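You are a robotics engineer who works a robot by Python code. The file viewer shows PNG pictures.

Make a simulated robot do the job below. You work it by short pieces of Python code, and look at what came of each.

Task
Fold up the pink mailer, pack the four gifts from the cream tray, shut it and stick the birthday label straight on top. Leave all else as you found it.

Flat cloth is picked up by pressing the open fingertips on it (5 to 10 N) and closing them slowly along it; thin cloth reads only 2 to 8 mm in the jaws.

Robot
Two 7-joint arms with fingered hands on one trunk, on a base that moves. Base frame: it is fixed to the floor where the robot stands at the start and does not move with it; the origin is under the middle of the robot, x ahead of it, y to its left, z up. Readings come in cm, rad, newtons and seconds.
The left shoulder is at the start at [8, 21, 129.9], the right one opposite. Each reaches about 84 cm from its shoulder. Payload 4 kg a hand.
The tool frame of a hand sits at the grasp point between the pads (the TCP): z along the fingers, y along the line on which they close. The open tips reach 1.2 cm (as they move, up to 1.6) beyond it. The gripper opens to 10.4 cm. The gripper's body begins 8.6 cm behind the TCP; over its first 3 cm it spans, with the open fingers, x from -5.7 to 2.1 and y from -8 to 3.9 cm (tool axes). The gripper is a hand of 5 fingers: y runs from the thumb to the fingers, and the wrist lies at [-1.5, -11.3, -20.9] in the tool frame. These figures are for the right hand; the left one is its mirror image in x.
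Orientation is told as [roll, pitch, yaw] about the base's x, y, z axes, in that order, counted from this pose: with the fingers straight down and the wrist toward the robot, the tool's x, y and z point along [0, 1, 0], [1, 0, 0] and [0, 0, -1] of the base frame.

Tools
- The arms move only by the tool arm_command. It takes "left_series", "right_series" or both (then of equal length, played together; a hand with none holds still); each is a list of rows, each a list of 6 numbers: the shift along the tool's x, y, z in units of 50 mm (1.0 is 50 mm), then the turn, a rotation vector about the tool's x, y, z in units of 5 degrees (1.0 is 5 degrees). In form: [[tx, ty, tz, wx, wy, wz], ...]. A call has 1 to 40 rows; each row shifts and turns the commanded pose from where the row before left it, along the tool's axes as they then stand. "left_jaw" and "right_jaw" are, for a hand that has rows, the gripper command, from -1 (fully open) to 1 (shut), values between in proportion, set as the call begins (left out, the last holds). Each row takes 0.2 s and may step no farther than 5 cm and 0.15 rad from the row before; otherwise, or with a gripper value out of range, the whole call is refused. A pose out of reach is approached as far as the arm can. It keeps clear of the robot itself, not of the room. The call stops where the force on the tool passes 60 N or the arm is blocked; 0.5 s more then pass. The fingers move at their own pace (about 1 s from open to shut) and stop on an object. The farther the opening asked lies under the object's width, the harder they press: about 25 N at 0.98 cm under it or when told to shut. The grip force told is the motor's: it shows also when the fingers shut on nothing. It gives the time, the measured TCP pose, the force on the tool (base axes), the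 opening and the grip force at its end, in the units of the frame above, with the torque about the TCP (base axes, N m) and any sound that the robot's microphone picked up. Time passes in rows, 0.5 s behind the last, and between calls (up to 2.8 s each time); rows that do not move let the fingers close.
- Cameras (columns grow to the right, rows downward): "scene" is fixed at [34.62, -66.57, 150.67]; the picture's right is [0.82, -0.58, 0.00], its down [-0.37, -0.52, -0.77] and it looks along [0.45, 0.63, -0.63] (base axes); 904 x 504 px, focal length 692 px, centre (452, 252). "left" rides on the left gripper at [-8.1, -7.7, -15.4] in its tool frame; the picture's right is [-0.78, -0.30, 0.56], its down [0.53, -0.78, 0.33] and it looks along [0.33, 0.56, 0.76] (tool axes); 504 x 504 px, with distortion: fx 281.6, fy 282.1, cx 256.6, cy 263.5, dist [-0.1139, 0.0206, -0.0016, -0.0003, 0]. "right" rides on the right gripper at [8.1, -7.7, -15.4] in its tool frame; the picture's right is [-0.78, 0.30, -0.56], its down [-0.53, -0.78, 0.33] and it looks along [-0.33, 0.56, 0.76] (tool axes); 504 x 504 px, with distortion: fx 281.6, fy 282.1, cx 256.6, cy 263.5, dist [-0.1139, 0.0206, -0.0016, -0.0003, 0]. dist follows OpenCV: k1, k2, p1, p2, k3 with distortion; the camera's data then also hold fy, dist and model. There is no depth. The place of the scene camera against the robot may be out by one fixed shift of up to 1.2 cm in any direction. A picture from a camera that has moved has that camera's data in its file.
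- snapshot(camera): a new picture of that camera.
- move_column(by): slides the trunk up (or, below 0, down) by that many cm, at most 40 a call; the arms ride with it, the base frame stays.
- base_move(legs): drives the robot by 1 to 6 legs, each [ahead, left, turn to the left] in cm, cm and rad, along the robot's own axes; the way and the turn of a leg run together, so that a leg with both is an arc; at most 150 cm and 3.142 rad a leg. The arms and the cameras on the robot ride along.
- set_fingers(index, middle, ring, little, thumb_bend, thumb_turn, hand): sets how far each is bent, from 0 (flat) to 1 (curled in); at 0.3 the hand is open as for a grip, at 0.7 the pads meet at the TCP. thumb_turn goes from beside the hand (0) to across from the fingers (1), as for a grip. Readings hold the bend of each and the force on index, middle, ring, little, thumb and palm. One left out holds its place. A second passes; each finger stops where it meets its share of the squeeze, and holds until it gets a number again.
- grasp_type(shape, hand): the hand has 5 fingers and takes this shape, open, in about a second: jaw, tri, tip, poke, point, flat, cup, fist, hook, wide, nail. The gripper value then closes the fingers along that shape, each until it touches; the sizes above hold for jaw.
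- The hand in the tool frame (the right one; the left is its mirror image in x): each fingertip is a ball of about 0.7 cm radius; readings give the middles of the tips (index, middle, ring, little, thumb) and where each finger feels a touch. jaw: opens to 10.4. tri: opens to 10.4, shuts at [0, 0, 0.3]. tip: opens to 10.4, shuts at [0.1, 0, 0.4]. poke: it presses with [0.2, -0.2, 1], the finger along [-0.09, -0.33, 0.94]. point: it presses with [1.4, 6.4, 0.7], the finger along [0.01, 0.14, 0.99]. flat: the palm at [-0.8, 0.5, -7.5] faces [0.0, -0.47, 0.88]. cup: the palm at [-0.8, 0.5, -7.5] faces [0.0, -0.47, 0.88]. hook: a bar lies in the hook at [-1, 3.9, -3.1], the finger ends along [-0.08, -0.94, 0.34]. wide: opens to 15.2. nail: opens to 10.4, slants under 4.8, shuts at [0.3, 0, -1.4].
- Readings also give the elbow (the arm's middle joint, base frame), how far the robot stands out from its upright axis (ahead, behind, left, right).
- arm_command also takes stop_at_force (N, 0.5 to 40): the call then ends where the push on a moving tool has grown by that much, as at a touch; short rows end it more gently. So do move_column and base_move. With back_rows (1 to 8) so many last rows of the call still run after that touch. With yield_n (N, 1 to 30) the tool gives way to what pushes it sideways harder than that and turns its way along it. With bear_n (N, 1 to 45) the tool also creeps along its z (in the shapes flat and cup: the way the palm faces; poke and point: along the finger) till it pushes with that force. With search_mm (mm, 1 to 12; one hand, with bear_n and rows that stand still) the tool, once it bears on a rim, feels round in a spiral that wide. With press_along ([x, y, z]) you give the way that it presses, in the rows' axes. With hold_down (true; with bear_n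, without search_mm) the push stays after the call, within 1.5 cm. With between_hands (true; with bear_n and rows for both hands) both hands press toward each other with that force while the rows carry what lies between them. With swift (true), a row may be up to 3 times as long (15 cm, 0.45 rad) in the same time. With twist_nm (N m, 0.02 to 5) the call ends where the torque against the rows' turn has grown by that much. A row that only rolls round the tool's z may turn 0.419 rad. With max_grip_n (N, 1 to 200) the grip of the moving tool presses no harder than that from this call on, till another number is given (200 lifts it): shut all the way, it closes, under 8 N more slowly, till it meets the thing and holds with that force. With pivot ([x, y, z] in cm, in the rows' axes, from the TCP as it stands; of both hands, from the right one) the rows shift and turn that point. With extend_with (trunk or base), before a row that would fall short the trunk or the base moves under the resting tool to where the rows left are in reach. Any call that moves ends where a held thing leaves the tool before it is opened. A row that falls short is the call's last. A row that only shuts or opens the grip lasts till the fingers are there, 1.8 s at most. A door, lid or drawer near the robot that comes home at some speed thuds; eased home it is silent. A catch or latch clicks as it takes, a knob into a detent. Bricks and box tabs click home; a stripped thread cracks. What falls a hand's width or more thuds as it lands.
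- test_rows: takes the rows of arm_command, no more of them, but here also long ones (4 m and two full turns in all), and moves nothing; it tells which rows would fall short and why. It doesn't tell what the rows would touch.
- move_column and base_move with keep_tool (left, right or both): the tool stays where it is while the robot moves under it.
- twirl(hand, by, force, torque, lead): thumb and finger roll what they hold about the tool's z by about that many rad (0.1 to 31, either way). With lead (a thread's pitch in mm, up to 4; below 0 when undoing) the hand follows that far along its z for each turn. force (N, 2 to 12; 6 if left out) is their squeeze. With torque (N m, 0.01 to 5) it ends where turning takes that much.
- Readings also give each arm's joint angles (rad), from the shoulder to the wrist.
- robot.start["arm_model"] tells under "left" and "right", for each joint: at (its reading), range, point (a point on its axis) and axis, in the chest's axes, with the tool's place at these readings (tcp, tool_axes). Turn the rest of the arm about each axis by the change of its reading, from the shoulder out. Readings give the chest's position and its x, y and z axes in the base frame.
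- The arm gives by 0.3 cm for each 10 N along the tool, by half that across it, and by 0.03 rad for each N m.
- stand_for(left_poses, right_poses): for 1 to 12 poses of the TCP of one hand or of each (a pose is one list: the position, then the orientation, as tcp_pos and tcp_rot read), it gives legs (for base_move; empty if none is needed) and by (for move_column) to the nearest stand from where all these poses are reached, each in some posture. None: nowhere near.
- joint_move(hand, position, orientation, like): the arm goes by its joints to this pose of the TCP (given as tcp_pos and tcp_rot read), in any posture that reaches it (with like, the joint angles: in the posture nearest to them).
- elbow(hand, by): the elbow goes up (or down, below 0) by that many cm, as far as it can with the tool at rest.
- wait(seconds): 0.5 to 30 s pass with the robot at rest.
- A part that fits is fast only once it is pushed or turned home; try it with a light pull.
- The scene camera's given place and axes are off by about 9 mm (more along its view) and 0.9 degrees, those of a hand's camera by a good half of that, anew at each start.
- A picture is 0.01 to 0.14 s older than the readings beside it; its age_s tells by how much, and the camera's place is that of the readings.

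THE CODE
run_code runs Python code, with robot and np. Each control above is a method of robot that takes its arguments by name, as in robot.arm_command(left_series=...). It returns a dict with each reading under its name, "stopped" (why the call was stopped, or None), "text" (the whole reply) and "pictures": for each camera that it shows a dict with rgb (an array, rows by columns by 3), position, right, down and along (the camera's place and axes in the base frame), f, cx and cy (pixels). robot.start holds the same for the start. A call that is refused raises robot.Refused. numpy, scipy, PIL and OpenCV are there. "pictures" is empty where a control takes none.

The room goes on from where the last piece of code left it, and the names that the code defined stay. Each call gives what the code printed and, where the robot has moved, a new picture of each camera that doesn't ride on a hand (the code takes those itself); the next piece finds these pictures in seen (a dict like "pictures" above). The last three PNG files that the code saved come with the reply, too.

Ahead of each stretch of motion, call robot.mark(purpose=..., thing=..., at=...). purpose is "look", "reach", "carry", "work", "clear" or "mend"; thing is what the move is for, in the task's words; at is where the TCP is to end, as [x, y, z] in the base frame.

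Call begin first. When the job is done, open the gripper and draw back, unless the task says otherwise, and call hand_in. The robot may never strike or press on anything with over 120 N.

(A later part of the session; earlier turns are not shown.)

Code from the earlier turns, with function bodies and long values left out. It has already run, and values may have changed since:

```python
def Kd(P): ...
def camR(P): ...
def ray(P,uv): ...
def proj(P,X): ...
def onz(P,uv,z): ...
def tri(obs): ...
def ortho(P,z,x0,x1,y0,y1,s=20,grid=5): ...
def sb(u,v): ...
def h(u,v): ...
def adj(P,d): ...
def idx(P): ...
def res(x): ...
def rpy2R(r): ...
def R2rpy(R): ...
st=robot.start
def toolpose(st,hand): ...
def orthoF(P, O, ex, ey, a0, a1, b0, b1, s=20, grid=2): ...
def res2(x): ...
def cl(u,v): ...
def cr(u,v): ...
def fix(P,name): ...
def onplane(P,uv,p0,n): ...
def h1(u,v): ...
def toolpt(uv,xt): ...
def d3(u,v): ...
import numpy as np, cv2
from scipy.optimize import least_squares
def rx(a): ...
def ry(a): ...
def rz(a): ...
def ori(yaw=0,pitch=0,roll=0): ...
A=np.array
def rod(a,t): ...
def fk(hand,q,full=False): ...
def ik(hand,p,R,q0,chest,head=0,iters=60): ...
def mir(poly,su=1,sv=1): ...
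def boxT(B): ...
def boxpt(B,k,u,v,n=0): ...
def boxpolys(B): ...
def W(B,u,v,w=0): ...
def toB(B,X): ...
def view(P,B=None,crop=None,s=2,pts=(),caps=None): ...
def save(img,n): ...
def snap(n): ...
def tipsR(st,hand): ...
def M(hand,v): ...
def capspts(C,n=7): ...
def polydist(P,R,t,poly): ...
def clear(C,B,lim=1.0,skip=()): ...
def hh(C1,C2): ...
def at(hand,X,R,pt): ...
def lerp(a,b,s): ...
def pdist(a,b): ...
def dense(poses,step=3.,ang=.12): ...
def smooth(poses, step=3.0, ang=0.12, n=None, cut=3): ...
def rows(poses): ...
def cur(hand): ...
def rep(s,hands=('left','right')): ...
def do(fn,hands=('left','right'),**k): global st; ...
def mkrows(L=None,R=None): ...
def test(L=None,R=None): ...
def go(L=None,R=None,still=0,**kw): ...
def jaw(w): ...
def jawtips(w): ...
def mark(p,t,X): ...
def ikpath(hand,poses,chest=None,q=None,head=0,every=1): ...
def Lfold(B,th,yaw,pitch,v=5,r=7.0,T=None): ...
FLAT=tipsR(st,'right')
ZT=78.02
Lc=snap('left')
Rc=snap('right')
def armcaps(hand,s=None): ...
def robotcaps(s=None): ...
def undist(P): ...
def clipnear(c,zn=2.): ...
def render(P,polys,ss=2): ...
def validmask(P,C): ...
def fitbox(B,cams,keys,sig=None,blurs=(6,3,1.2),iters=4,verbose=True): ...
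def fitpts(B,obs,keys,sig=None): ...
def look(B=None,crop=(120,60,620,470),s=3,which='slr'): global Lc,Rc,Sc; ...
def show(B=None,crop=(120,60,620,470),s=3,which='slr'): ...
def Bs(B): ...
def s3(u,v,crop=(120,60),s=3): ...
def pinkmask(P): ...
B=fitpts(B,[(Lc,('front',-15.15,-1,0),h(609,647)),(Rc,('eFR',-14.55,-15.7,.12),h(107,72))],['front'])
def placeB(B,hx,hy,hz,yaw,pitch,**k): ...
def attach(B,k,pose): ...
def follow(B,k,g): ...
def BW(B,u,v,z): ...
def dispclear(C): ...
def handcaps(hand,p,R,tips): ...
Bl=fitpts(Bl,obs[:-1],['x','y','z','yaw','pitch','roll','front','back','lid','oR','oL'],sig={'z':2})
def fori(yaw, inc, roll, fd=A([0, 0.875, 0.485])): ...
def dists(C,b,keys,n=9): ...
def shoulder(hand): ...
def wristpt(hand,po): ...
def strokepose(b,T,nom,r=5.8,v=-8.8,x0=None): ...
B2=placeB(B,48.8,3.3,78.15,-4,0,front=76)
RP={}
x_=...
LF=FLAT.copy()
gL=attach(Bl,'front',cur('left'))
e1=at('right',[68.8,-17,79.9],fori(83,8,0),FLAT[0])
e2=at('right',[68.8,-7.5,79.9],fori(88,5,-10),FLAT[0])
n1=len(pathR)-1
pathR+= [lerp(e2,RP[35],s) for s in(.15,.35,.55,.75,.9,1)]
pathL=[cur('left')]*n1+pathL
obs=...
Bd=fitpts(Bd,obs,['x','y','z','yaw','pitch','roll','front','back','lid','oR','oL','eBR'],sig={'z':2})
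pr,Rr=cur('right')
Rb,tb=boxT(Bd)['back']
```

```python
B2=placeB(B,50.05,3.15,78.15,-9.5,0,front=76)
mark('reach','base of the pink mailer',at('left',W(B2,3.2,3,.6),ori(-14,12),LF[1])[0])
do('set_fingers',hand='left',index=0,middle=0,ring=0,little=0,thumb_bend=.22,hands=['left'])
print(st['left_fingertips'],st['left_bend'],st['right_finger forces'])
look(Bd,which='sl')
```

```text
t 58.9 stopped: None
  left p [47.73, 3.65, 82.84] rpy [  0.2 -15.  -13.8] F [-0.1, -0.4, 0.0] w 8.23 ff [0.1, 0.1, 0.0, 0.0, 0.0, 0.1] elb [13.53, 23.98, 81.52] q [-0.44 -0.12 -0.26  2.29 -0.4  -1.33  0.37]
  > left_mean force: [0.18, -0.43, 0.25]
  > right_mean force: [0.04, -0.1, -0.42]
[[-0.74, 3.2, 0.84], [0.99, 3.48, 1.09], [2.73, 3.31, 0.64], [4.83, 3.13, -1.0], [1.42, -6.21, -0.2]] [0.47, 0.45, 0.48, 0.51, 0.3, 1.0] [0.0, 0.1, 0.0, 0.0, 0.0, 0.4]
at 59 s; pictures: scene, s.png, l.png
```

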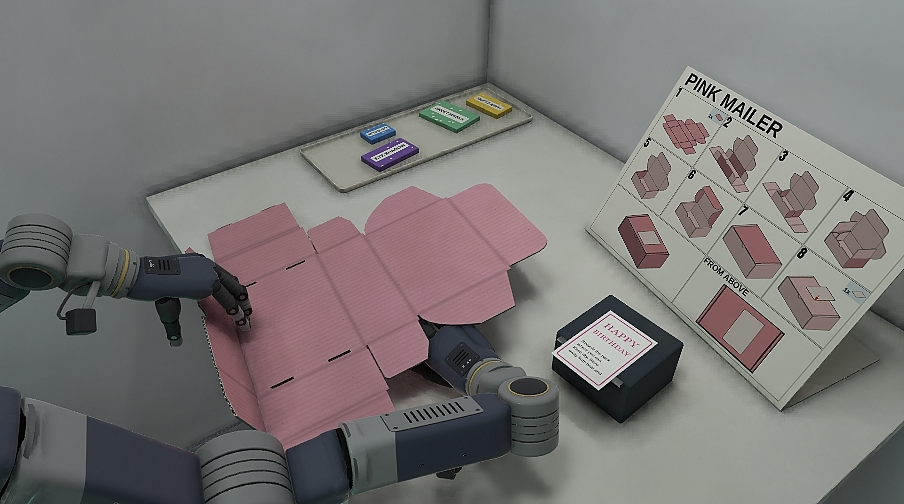

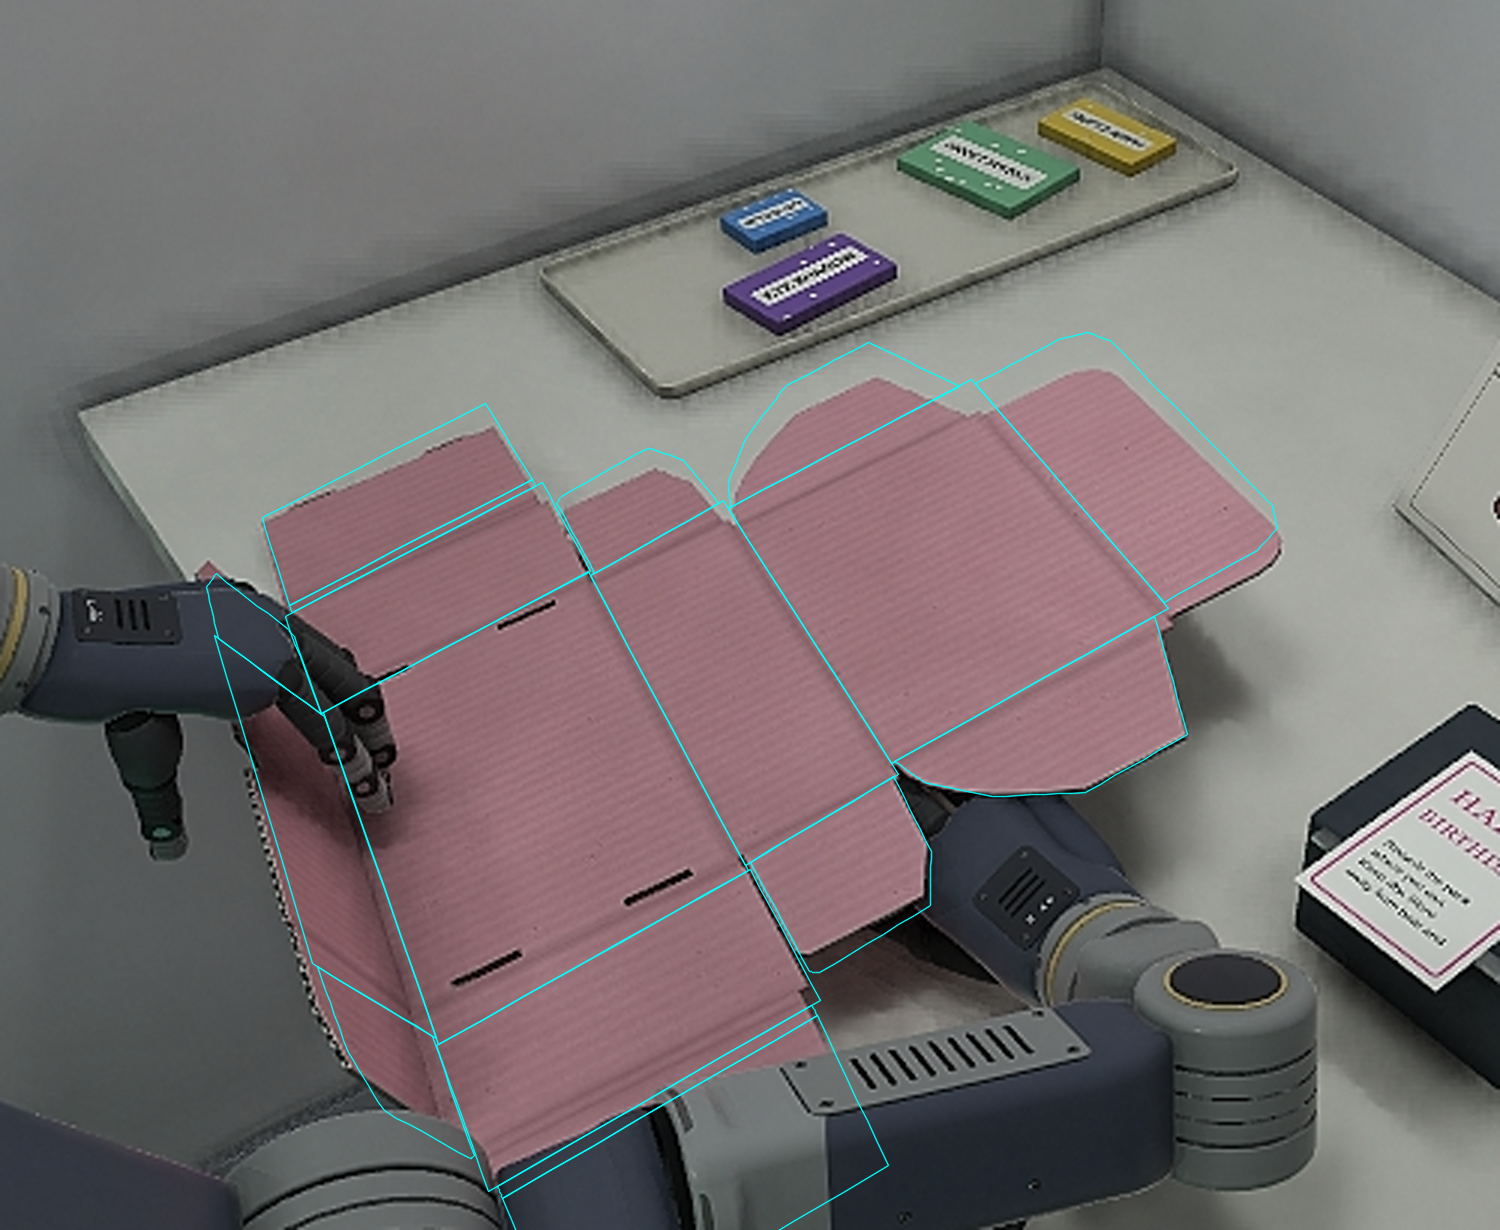

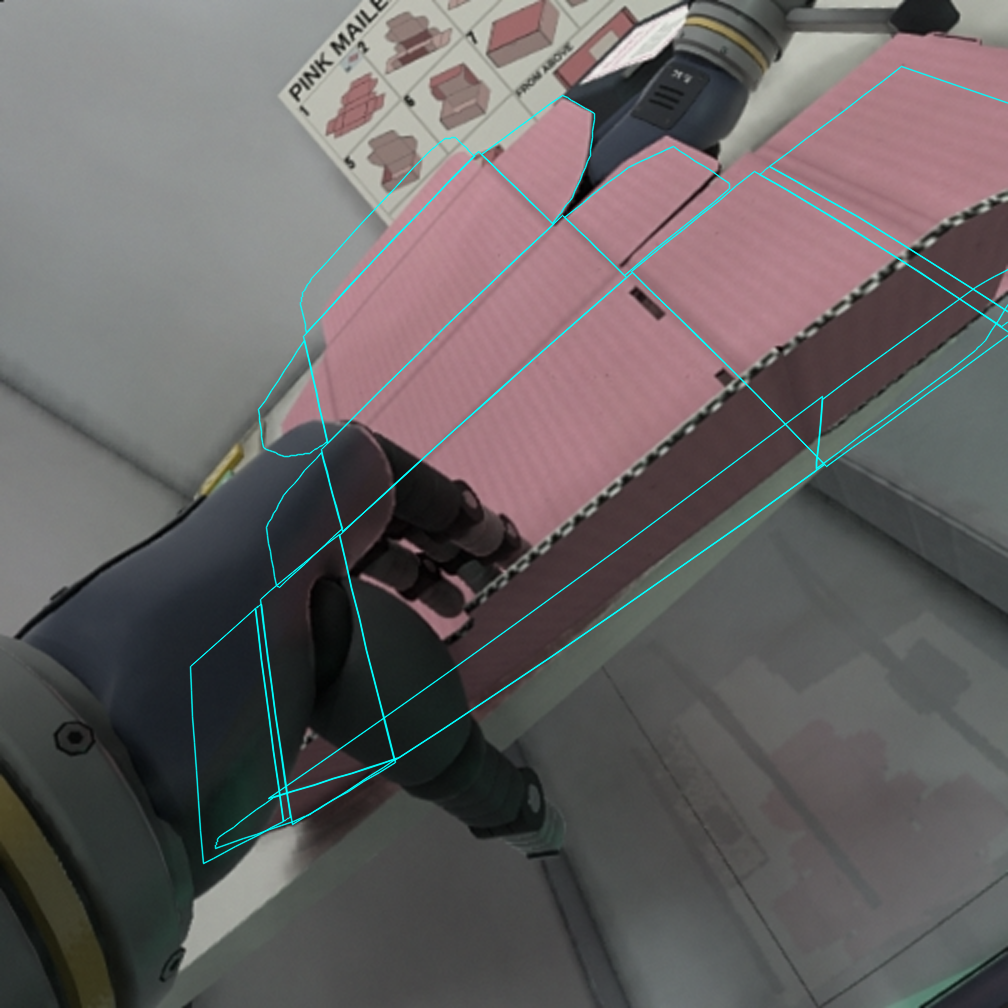

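```python
LF=FLAT.copy(); LF[4]=[-1.4,-7.2,-.6]
Bd2=dict(Bd,roll=-5,z=80.4,pitch=-13)
Lh=at('left',W(B2,3.0,3,4.3),ori(-14,10,0),LF[1])
pathL=smooth([cur('left'),(cur('left')[0]+[0,0,1.2],cur('left')[1]),Lh],step=1.3,ang=.06,cut=1)
for po in pathL[::2]: print(clear(handcaps('left',*po,LF),Bd2,1))
go(L=pathL)
print(st['left_fingertips'],st['left_bend'],st['right_finger forces']); LF=tipsR(st,'left')
look(Bd2,which='sl')
```

```text
[]
[]
[]
[]
[]
[('base', 'mid3', 0.72)]
t 61.4 stopped: None
  left p [50.05, 6.05, 82.26] rpy [ -0.2   9.7 -13.8] F [-1.0, -0.7, -0.2] w 13.9 ff [0.0, 0.1, 0.0, 0.1, 0.4, 0.0] elb [25.76, 18.82, 81.97] q [-0.32  0.32 -0.13  2.05 -0.06 -1.9   0.19]
  > left_touch: [-, -, -, -, [0.86, -4.1, -3.12]]
  > left joints allow a turn about the tool's z of: [3.84, -3.316]
  err left [ 0.02  0.08 -0.03] 0.4
[[-1.17, 8.82, -1.57], [0.98, 10.53, -1.94], [3.16, 9.74, -2.37], [4.54, 5.13, -1.59], [1.72, -6.35, -0.35]] [0.08, 0.0, 0.0, 0.36, 0.23, 1.0] [0.1, 0.0, 0.0, 0.0, 0.1, 0.5]
at 61 s; pictures: scene, s.png, l.png
```

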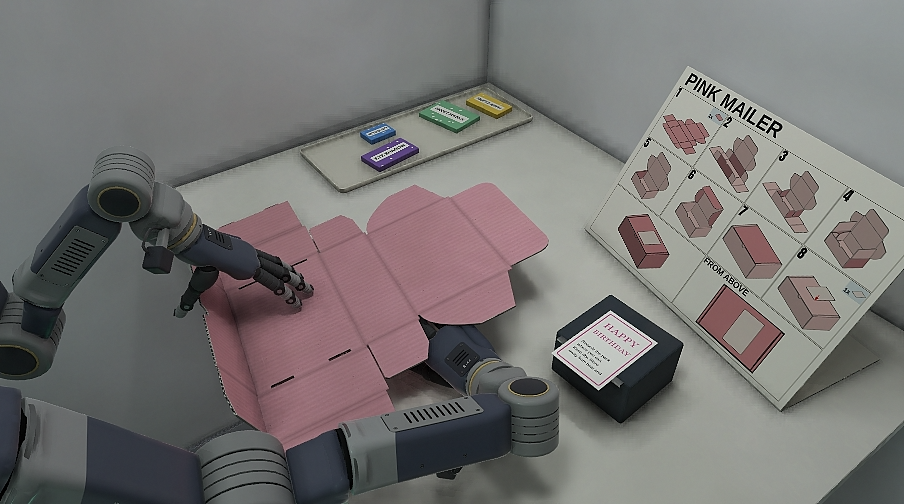

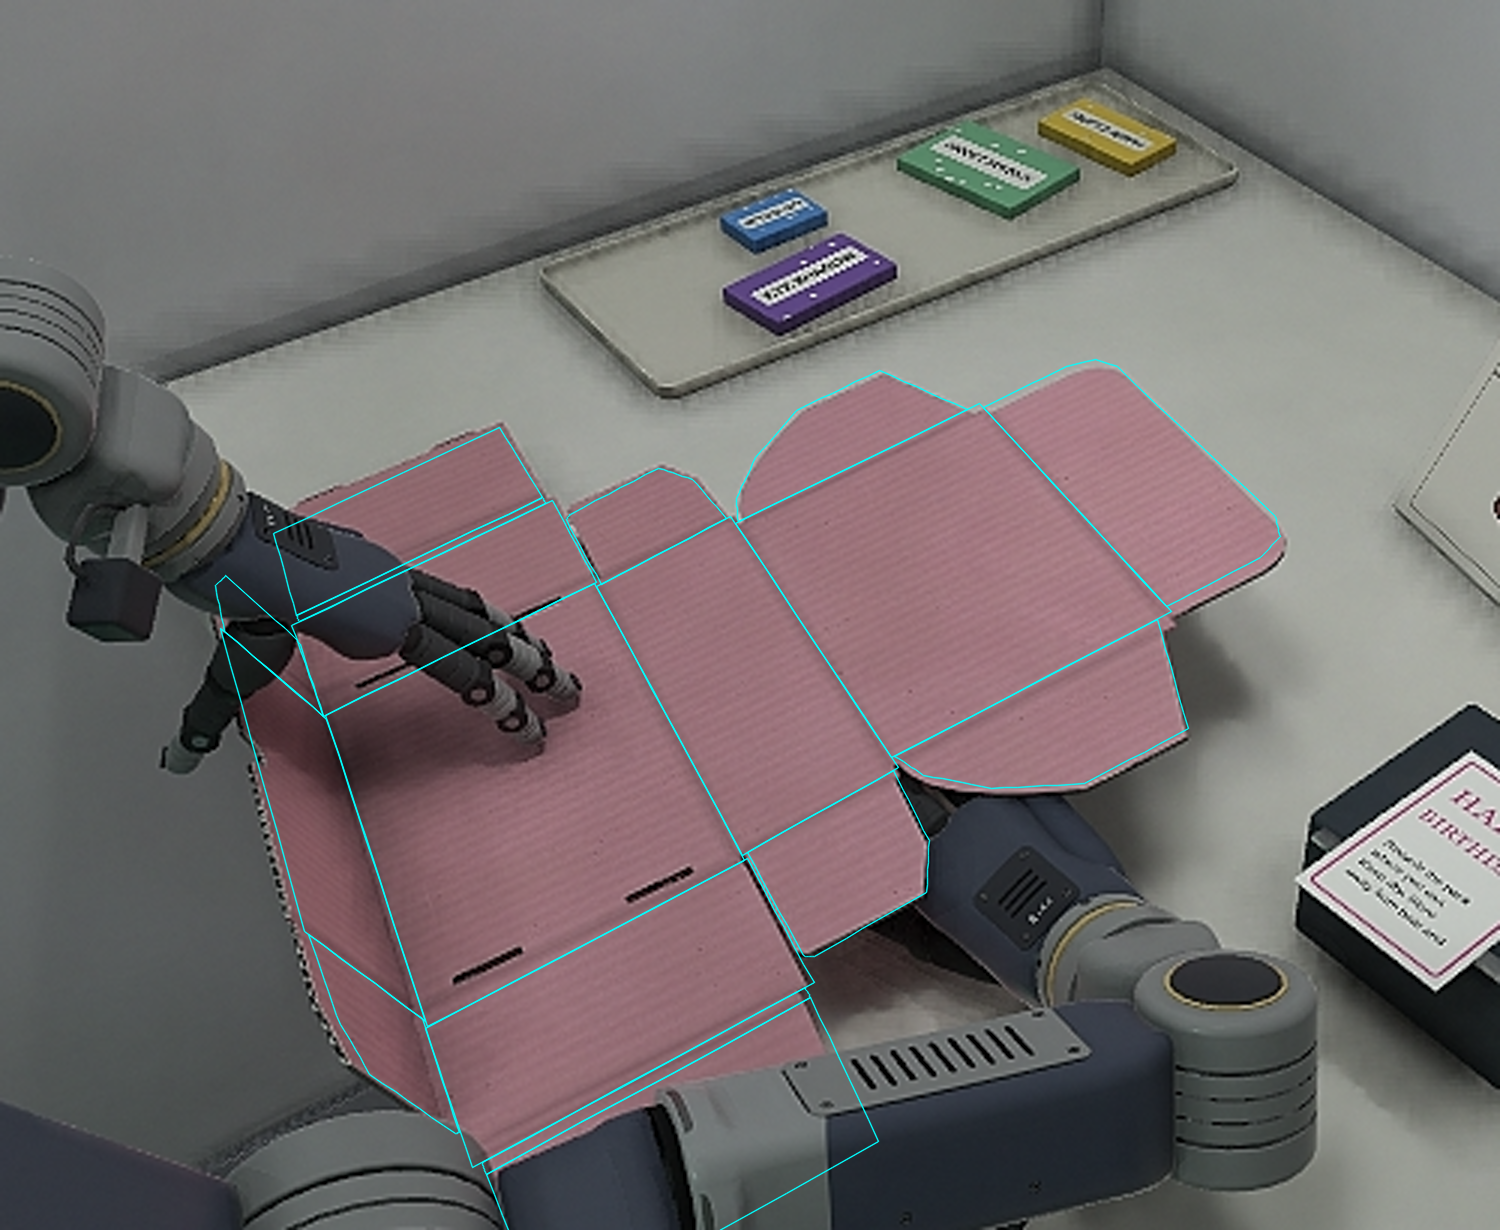

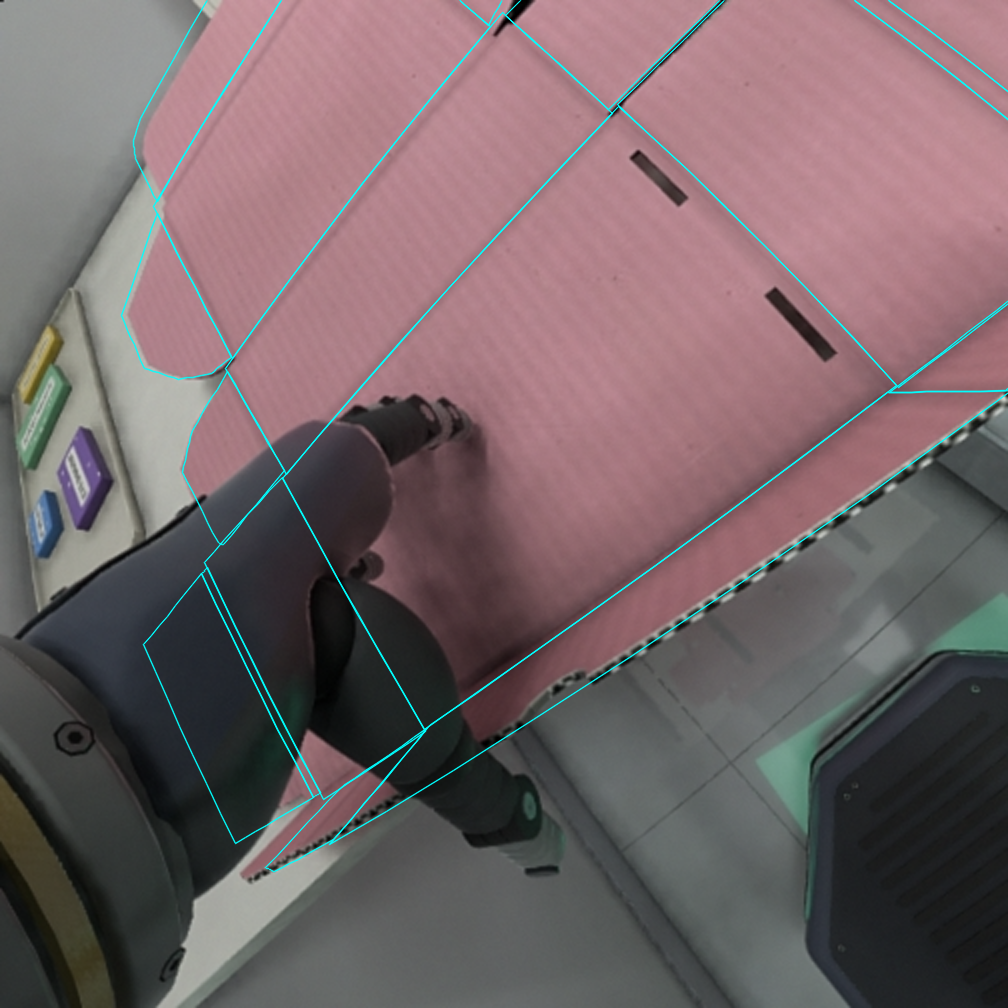

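```python
LF=FLAT.copy(); LF[4]=tipsR(st,'left')[4]
R1=ori(-13,15,0)
p1=at('left',W(B2,1.3,3,3.2),R1,LF[1]); p2=at('left',W(B2,1.3,3,-.5),R1,LF[1])
print(clear(handcaps('left',p2[0]+[0,0,1.1],R1,LF),dict(B2,front=74),1))
pathL=dense([cur('left'),p1],step=1.0,ang=.04)+dense([p1,p2],step=.37)[1:]
mark('work','base of the pink mailer',p2[0])
go(L=pathL,still=2); cmdL=p2
print(st['left_fingertips'],st['left_bend'],st['right_finger forces'])
look(which='')
B=fitbox(dict(B2,back=33,front=74),[Sc,Lc],['x','y','yaw','pitch','back','lid','front'],blurs=(5,2.5,1.2),iters=3)
show(B)
```

```text
[('base', 'mid3', -0.2), ('table', 'mid3', 0.01)]
t 64.9 stopped: None
  left p [48.51, 5.92, 78.73] rpy [  0.1  12.9 -13.4] F [-3.2, -0.4, 8.1] w 14.75 ff [1.7, 7.1, 0.1, 0.0, 0.1, 0.0] elb [23.13, 19.71, 81.6] q [-0.33  0.23 -0.14  2.02 -0.07 -1.84  0.22]
  > left_mean force: [-1.53, 0.61, 9.97]
  > left_touch: [[-1.13, 9.64, -1.79], [0.92, 11.06, -2.09], -, -, -]
  > right_mean force: [1.26, -1.24, -5.03]
  > right_touch: [[1.28, 6.69, -6.19], [-0.9, 7.78, -5.89], -, -, -]
  > left joints allow a turn about the tool's z of: [3.84, -0.524]
  err left [ 0.16 -0.13  0.3 ] 2.1
[[-1.01, 9.48, -2.29], [0.9, 11.03, -2.57], [3.27, 9.98, -2.47], [4.79, 5.5, -1.79], [1.4, -6.39, -0.17]] [0.0, 0.0, 0.0, 0.31, 0.26, 1.0] [2.6, 1.8, 0.0, 0.1, 0.0, 0.0]
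fit {'x': (58.22, 0.03), 'y': (2.38, 0.07), 'yaw': (-11.72, 0.11), 'pitch': (5.81, 0.2), 'back': (51.22, 0.63), 'lid': (-5.45, 0.91), 'front': (62.19, 0.39)} res 297.0
at 65 s; pictures: scene, s.png, l.png, r.png
```

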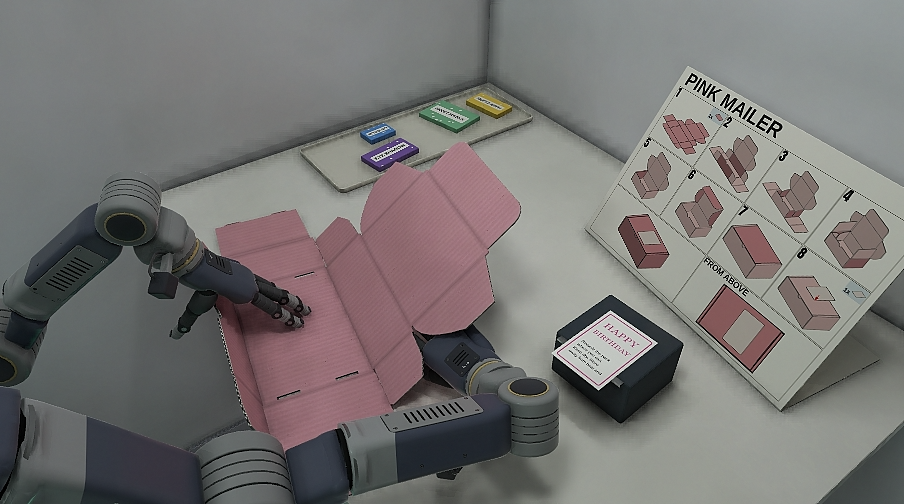

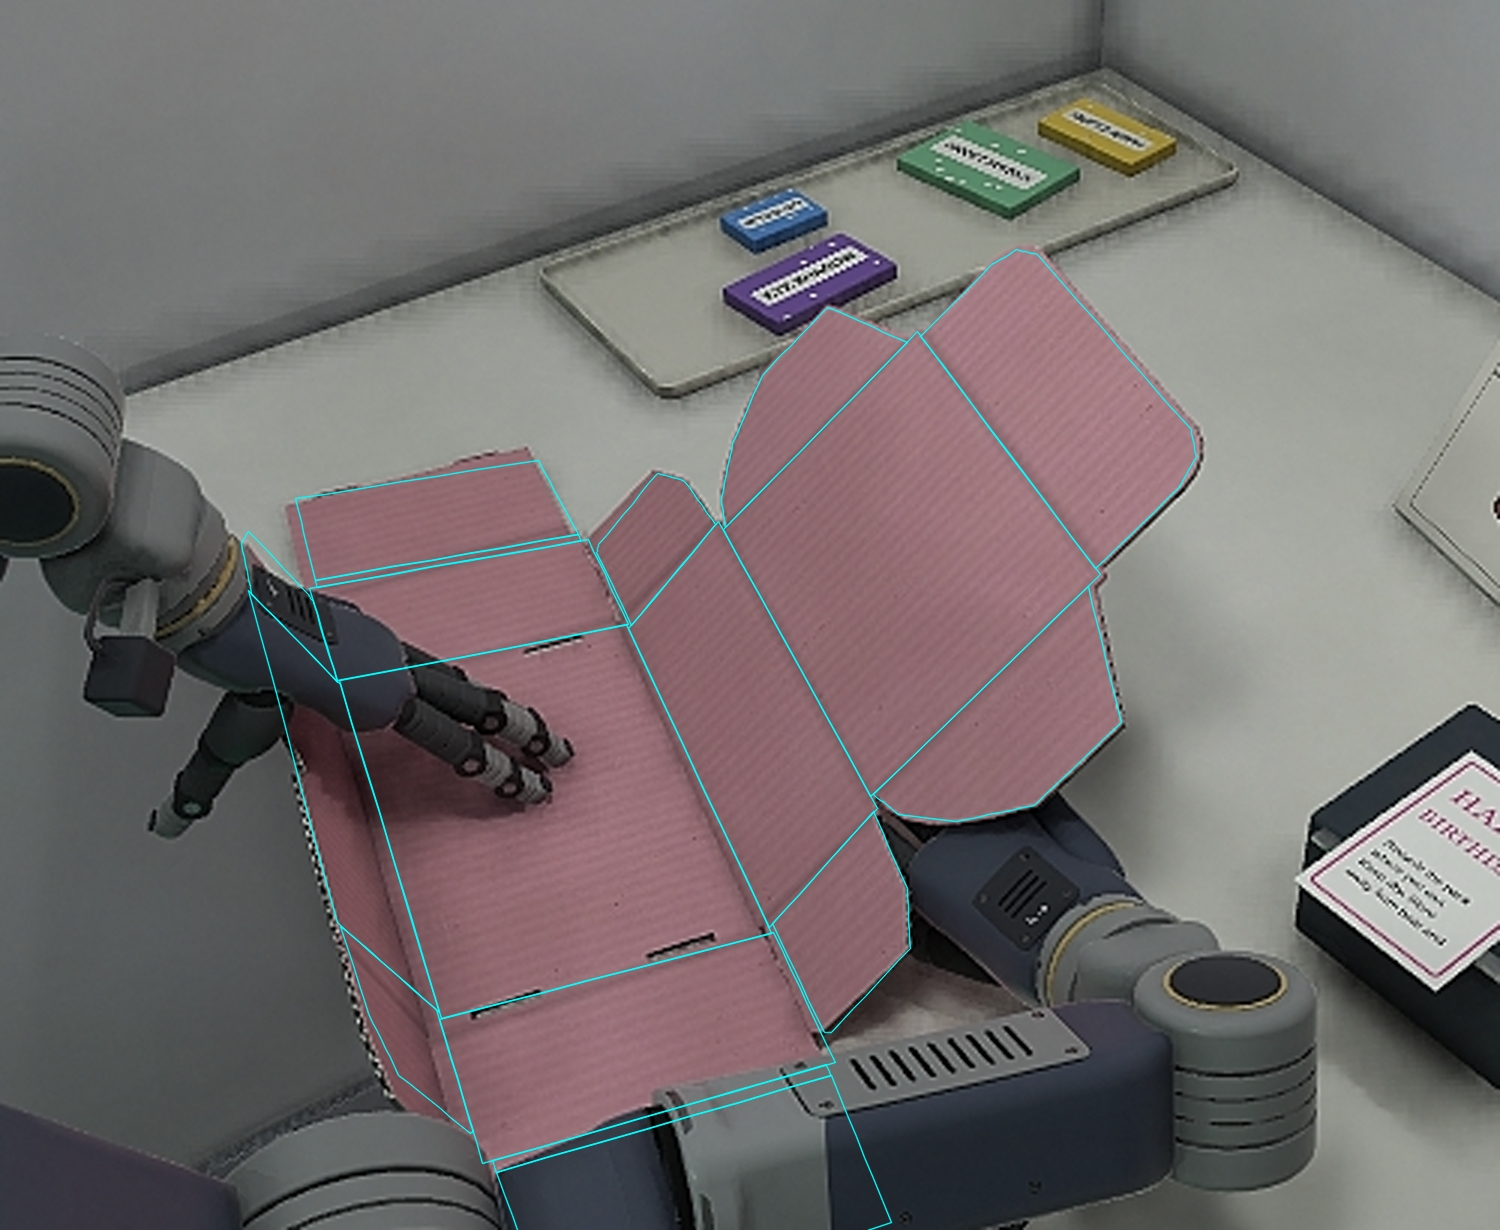

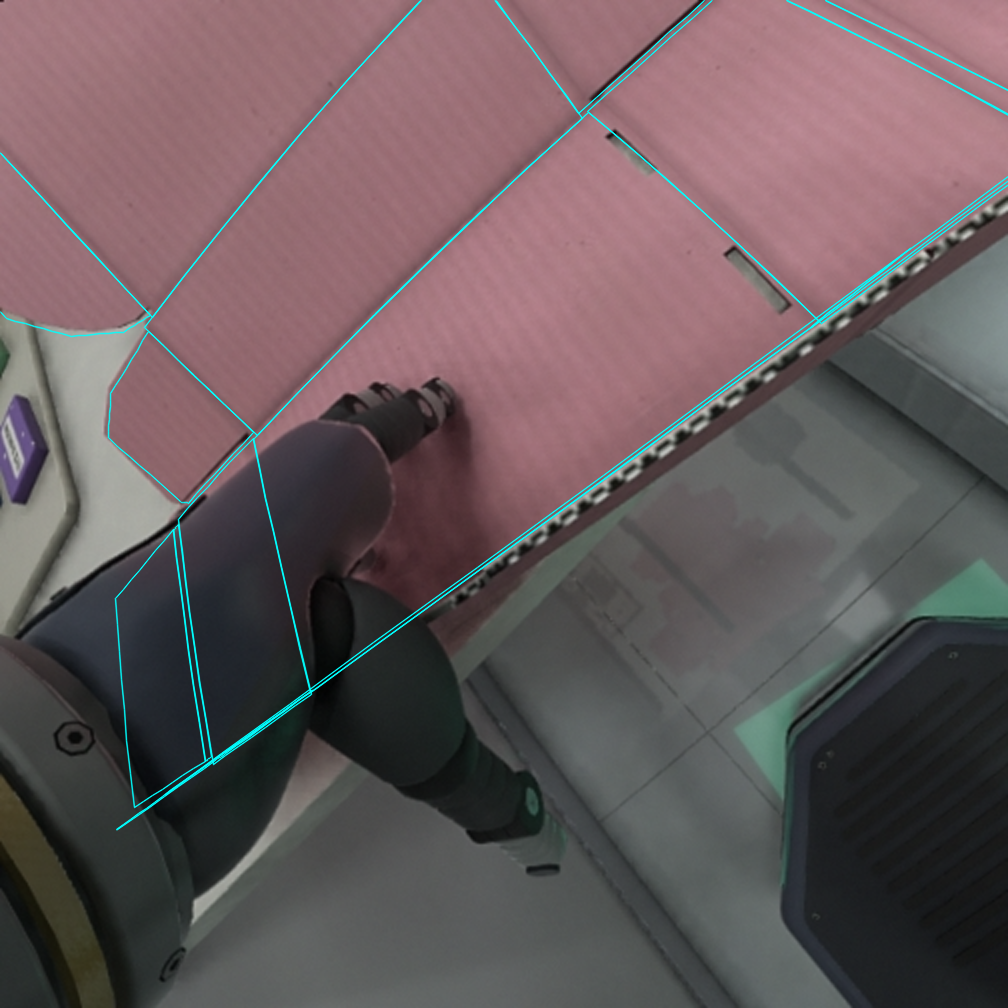

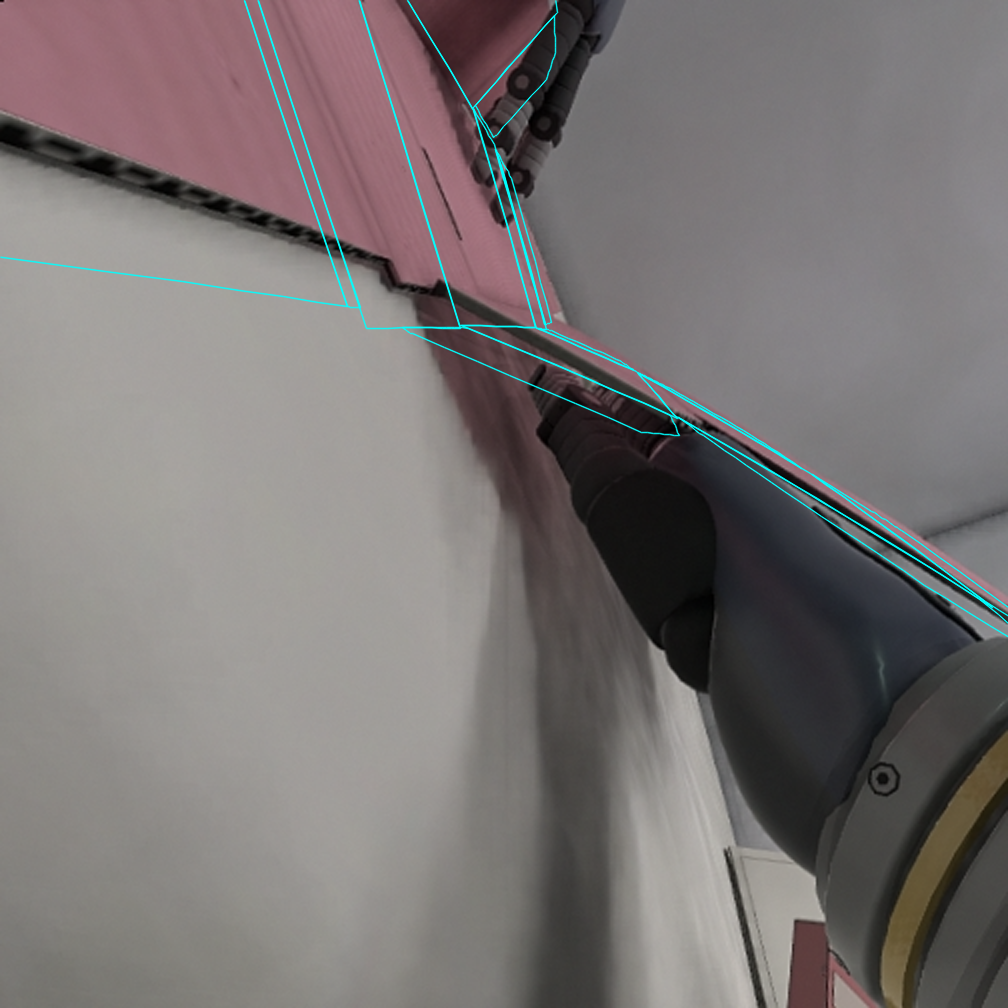

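```python
obs=[(Sc,('base',-3.9,-10.9),s3(506,1004)),(Sc,('base',3.9,-10.9),s3(681,946)),(Sc,('base',3.9,10.9),s3(554,645)),(Sc,('iL',-6.8,27.5),s3(287,508)),(Sc,('iL',6.8,27.5),s3(528,448)),
(Sc,('dR',26.5,-17.25),s3(1123,725)),(Sc,('dL',26.5,17.25),s3(829,306)),(Sc,('eBR',13.3,-18.1),s3(910,945)),(Sc,('eBL',13.3,18.1),s3(657,469)),(Sc,('lid',15.2,-10.6),s3(876,795)),(Sc,('lid',29.55,-10.2),s3(1100,570)),
(Lc,('base',3.9,-10.9),h(632,152)),(Lc,('base',-3.9,-10.9),h(757,280)),(Lc,('eBL',13.3,18.1),h(104,434)),(Lc,('lid',15.2,10.6),h(148,316)),(Rc,('oR',7.5,-19.3),h(393,285)),(Lc,('front',-15.15,-1),h(456,600))]
B=fitpts(dict(B,pitch=0),obs,['x','y','z','yaw','pitch','roll','front','back','lid','eBR'],sig={'z':1})
pr,Rr=cur('right'); Rb,tb=boxT(B)['back']; print((pr+tipsR(st,'right')@Rr.T-tb)@Rb)
print(toB(B,cur('left')[0]+A(st['left_fingertips'])@cur('left')[1].T))
B.update(z=78.15,pitch=0,roll=0,lid=0,eBR=0)
x_=None; RP={}
for th in(45,55,65,75):
    b=dict(B,back=th,eBR=5,dR=4); po,x_=strokepose(b,FLAT,A([98,6,-th*.7]),r=5.6,v=-7.0,x0=x_); C=handcaps('right',*po,FLAT); RP[th]=po
    print(th,np.round(x_,1),clear(C,b,.6),dispclear(C),pdist(po,cur('right'))); ikpath('right',[po])
```

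```text
fit {'x': 57.63, 'y': 2.42, 'z': 78.44, 'yaw': -11.91, 'pitch': 2.11, 'roll': -0.21, 'front': 68.39, 'back': 41.2, 'lid': 0.46, 'eBR': -1.49} res [-0.3 -4.2 -0.6 -2.1 -0.3 -1.4 -0.1 -1.1  0.2  2.  -0.1 -1.2  0.5  0.3 -0.3  0.5 -0.3  0.7 -0.9  0.8  0.1  0.3 -4.9  0.5 -5.2 -2.3  0.4  0.9  0.2  0.2 -2.2
 -3.4  4.3 -3. ]
[[ 12.58  -6.85  -1.31]
 [ 14.63  -5.25  -1.34]
 [ 16.91  -5.63  -2.04]
 [ 19.57  -7.59  -2.73]
 [ 10.96 -11.97  -1.16]]
[[  0.08   0.27   0.4 ]
 [  1.7    2.14   0.32]
 [  0.72   4.54   0.46]
 [ -3.76   6.18   0.81]
 [-15.79   3.1    1.89]]
45 [101.    3.4 -35.8   0.1] [('back', 'idx2', 0.02), ('lid', 'mid3', 0.16), ('eBR', 'thumb3', 0.0), ('dR', 'palm', 0.02)] (5.8, 'wrist') (np.float64(1.7440489307537945), 0.15901560642750953)
0 e 0.02 q [ 0.22  0.77  0.1   0.78  1.11 -1.58 -2.28] elb [ 37. -25.  88.] wr [ 66. -34.  90.]
55 [101.3   4.2 -43.3   0.1] [('back', 'idx2', 0.06), ('lid', 'mid3', 0.22), ('eBR', 'thumb3', 0.0), ('dR', 'palm', 0.48)] (6.9, 'wrist') (np.float64(3.247898865236359), 0.28582782893944414)
0 e 0.0 q [ 0.22  0.72  0.1   0.89  1.13 -1.57 -2.35] elb [ 36. -25.  87.] wr [ 65. -34.  90.]
65 [101.6   4.8 -50.2   0.1] [('back', 'idx3', 0.08), ('lid', 'mid3', 0.3), ('eBR', 'thumb3', 0.0)] (8.0, 'wrist') (np.float64(4.6388445469348705), 0.40628472045622116)
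0 e 0.02 q [ 0.22  0.67  0.1   0.99  1.16 -1.56 -2.42] elb [ 35. -25.  86.] wr [ 63. -33.  91.]
75 [101.9   5.4 -57.3   0.1] [('back', 'idx3', 0.08), ('lid', 'mid3', 0.38), ('eBR', 'thumb3', 0.0)] (9.3, 'wrist') (np.float64(5.987323709423732), 0.5289255242510741)
0 e 0.0 q [ 0.22  0.63  0.09  1.07  1.2  -1.55 -2.5 ] elb [ 34. -24.  86.] wr [ 62. -33.  91.]
at 65 s; pictures: none, as the robot has not moved
```

```python
q=A(st['right_joint angles']); CL=handcaps('left',*cur('left'),tipsR(st,'left'))
x_=None; RP={}
for th,ro,inc in[(45,-32,4),(55,-38,5),(65,-43,7),(75,-48,9),(85,-52,12),(95,-55,16),(105,-58,20),(115,-60,24),(127,-62,28)]:
    e=np.interp(th,[80,95],[5,1]); b=dict(B,back=th,eBR=e,dR=4); po,x_=strokepose(b,FLAT,A([100,inc,ro]),r=np.interp(th,[45,90],[5.4,6.0]),v=np.interp(th,[45,100],[-7,-7.5]),x0=x_); C=handcaps('right',*po,FLAT); RP[th]=po
    print(th,np.round(x_,1),clear(C,b,.5),hh(C,CL),clear(CL,b,.5,skip=['base'])); q=ikpath('right',[po],q=q)
test(R=dense([cur('right')]+list(RP.values())))
```

```text
45 [101.8   2.6 -34.7   0. ] [('back', 'idx2', 0.02), ('lid', 'mid3', 0.19), ('eBR', 'thumb3', 0.01), ('dR', 'palm', 0.27)] (12.4, 'idx3', 'mid3') [('front', 'thumb1', 0.44), ('table', 'mid3', 0.02)]
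0 e 0.01 q [ 0.22  0.79  0.1   0.74  1.12 -1.58 -2.29] elb [ 38. -25.  89.] wr [ 66. -34.  89.]
55 [102.4   3.7 -41.4   0.1] [('back', 'idx3', 0.06), ('lid', 'mid3', 0.25), ('eBR', 'thumb3', 0.01)] (12.3, 'idx3', 'mid3') [('front', 'thumb1', 0.44), ('table', 'mid3', 0.02)]
0 e 0.0 q [ 0.23  0.75  0.09  0.84  1.14 -1.58 -2.35] elb [ 37. -25.  88.] wr [ 65. -34.  90.]
65 [103.5   5.9 -47.4   0.1] [('back', 'idx3', 0.07), ('lid', 'mid3', 0.36), ('eBR', 'thumb3', 0.0)] (12.1, 'idx3', 'idx3') [('front', 'thumb1', 0.44), ('table', 'mid3', 0.02)]
0 e 0.0 q [ 0.23  0.72  0.06  0.93  1.15 -1.59 -2.39] elb [ 36. -25.  87.] wr [ 65. -33.  92.]
75 [104.3   8.3 -52.9   0.1] [('back', 'idx3', 0.08), ('lid', 'mid3', 0.48), ('eBR', 'thumb3', -0.0)] (11.7, 'idx3', 'idx3') [('front', 'thumb1', 0.44), ('table', 'mid3', 0.02)]
0 e 0.0 q [ 0.24  0.69  0.04  1.03  1.16 -1.59 -2.43] elb [ 35. -25.  87.] wr [ 64. -33.  93.]
85 [105.2  12.  -57.6   0.1] [('back', 'idx3', 0.1), ('eBR', 'thumb3', -0.0)] (11.3, 'idx3', 'idx3') [('front', 'thumb1', 0.44), ('table', 'mid3', 0.02)]
0 e 0.0 q [ 0.25  0.67  0.    1.13  1.15 -1.6  -2.46] elb [ 35. -25.  86.] wr [ 63. -32.  95.]
95 [106.1  16.9 -61.1   0.1] [('back', 'idx3', 0.11), ('eBR', 'thumb3', -0.01)] (10.7, 'idx3', 'idx2') [('front', 'thumb1', 0.44), ('table', 'mid3', 0.02)]
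0 e 0.0 q [ 0.26  0.65 -0.04  1.23  1.11 -1.61 -2.46] elb [ 34. -25.  86.] wr [ 62. -31.  97.]
105 [105.7  21.7 -63.3   0.1] [('back', 'idx3', 0.11), ('eBR', 'thumb3', -0.01)] (9.7, 'mid3', 'idx2') [('front', 'thumb1', 0.44), ('table', 'mid3', 0.02)]
0 e 0.0 q [ 0.26  0.62 -0.07  1.34  1.06 -1.62 -2.44] elb [ 34. -25.  86.] wr [ 60. -30.  99.]
115 [104.8  26.2 -64.    0.1] [('back', 'idx3', 0.1), ('eBR', 'thumb3', -0.0)] (8.8, 'mid3', 'idx2') [('front', 'thumb1', 0.44), ('table', 'mid3', 0.02)]
0 e 0.0 q [ 0.25  0.59 -0.09  1.45  0.98 -1.64 -2.39] elb [ 33. -25.  85.] wr [ 58. -29. 101.]
127 [103.   30.1 -64.1   0.1] [('back', 'idx3', 0.07), ('eBR', 'thumb3', 0.0)] (7.7, 'mid3', 'idx2') [('front', 'thumb1', 0.44), ('table', 'mid3', 0.02)]
0 e 0.0 q [ 0.23  0.55 -0.1   1.55  0.9  -1.65 -2.34] elb [ 32. -24.  85.] wr [ 57. -27. 102.]
TEST: every row is in reach
right fingertips at the last pose, as now bent (base frame): [[60.4, -6.0, 83.6], [61.1, -4.0, 85.0], [62.2, -3.8, 87.1], [63.2, -4.9, 90.0], [59.1, -11.2, 83.8]]
at 65 s; pictures: scene
```

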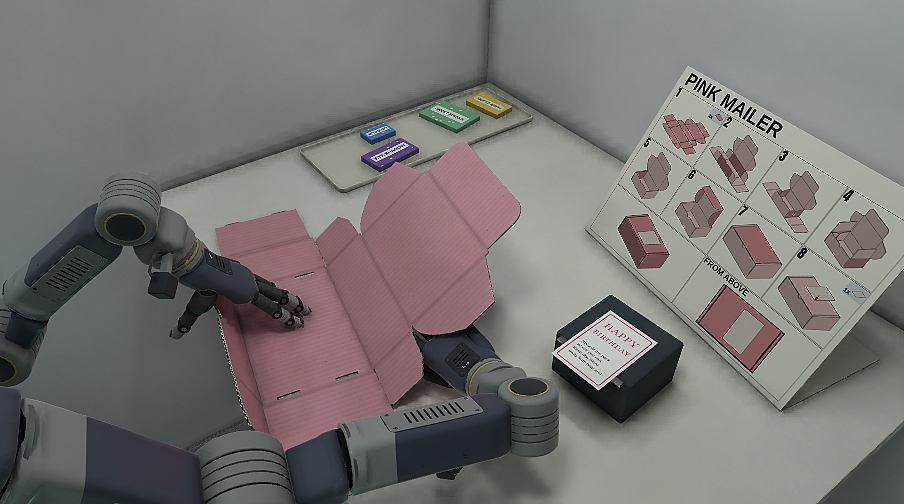

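```python
pathR=[cur('right')]+dense([cur('right')]+[RP[k] for k in(55,65,75,85,95)],step=.8,ang=.07)
c2=(cmdL[0]+[0,0,-.5],cmdL[1])
mark('work','back wall of the pink mailer',RP[127][0])
go(L=dense([cmdL,c2],step=.25),R=pathR,still=2); cmdL=c2
look(which='')
B=fitbox(dict(B,back=93),[Sc,Lc,Rc],['x','y','yaw','back','lid'],blurs=(5,2.5,1.2),iters=3)
show(B)
```

```text
t 68.4 stopped: None
  left p [48.86, 5.81, 78.61] rpy [  0.2  12.  -13.4] F [-1.8, 0.4, 12.0] w 14.89 ff [0.0, 10.3, 2.1, 0.0, 0.0, 0.0] elb [22.71, 19.81, 81.47] q [-0.33  0.22 -0.14  2.01 -0.08 -1.81  0.22]
  right p [70.71, -13.66, 84.37] rpy [-56.9   1.8 118.9] F [3.6, 0.4, -0.9] w 9.62 ff [1.3, 1.4, 0.0, 0.0, 0.0, 0.0] elb [34.42, -24.31, 86.21] q [ 0.21  0.65  0.03  1.25  1.07 -1.64 -2.46]
  > left_mean force: [-1.9, 0.12, 12.46]
  > left_touch: [-, [1.08, 11.22, -2.09], [3.18, 9.81, -1.81], -, -]
  > right_mean force: [3.01, 0.15, -0.61]
  > right_touch: [[1.13, 9.08, -4.18], [-0.91, 10.05, -3.79], -, -, -]
  > left joints allow a turn about the tool's z of: [3.84, -0.524]
  > right joints allow a turn about the tool's z of: [1.92, -3.665]
  err left [ 0.51 -0.24  0.68] 3.1
  err right [-0.03 -0.03  0.2 ] 0.4
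fit {'x': (57.07, 0.02), 'y': (2.27, 0.05), 'yaw': (-14.78, 0.07), 'back': (84.51, 0.24), 'lid': (0.99, 0.34)} res 5454.9
at 68 s; pictures: scene, s.png, l.png, r.png
```

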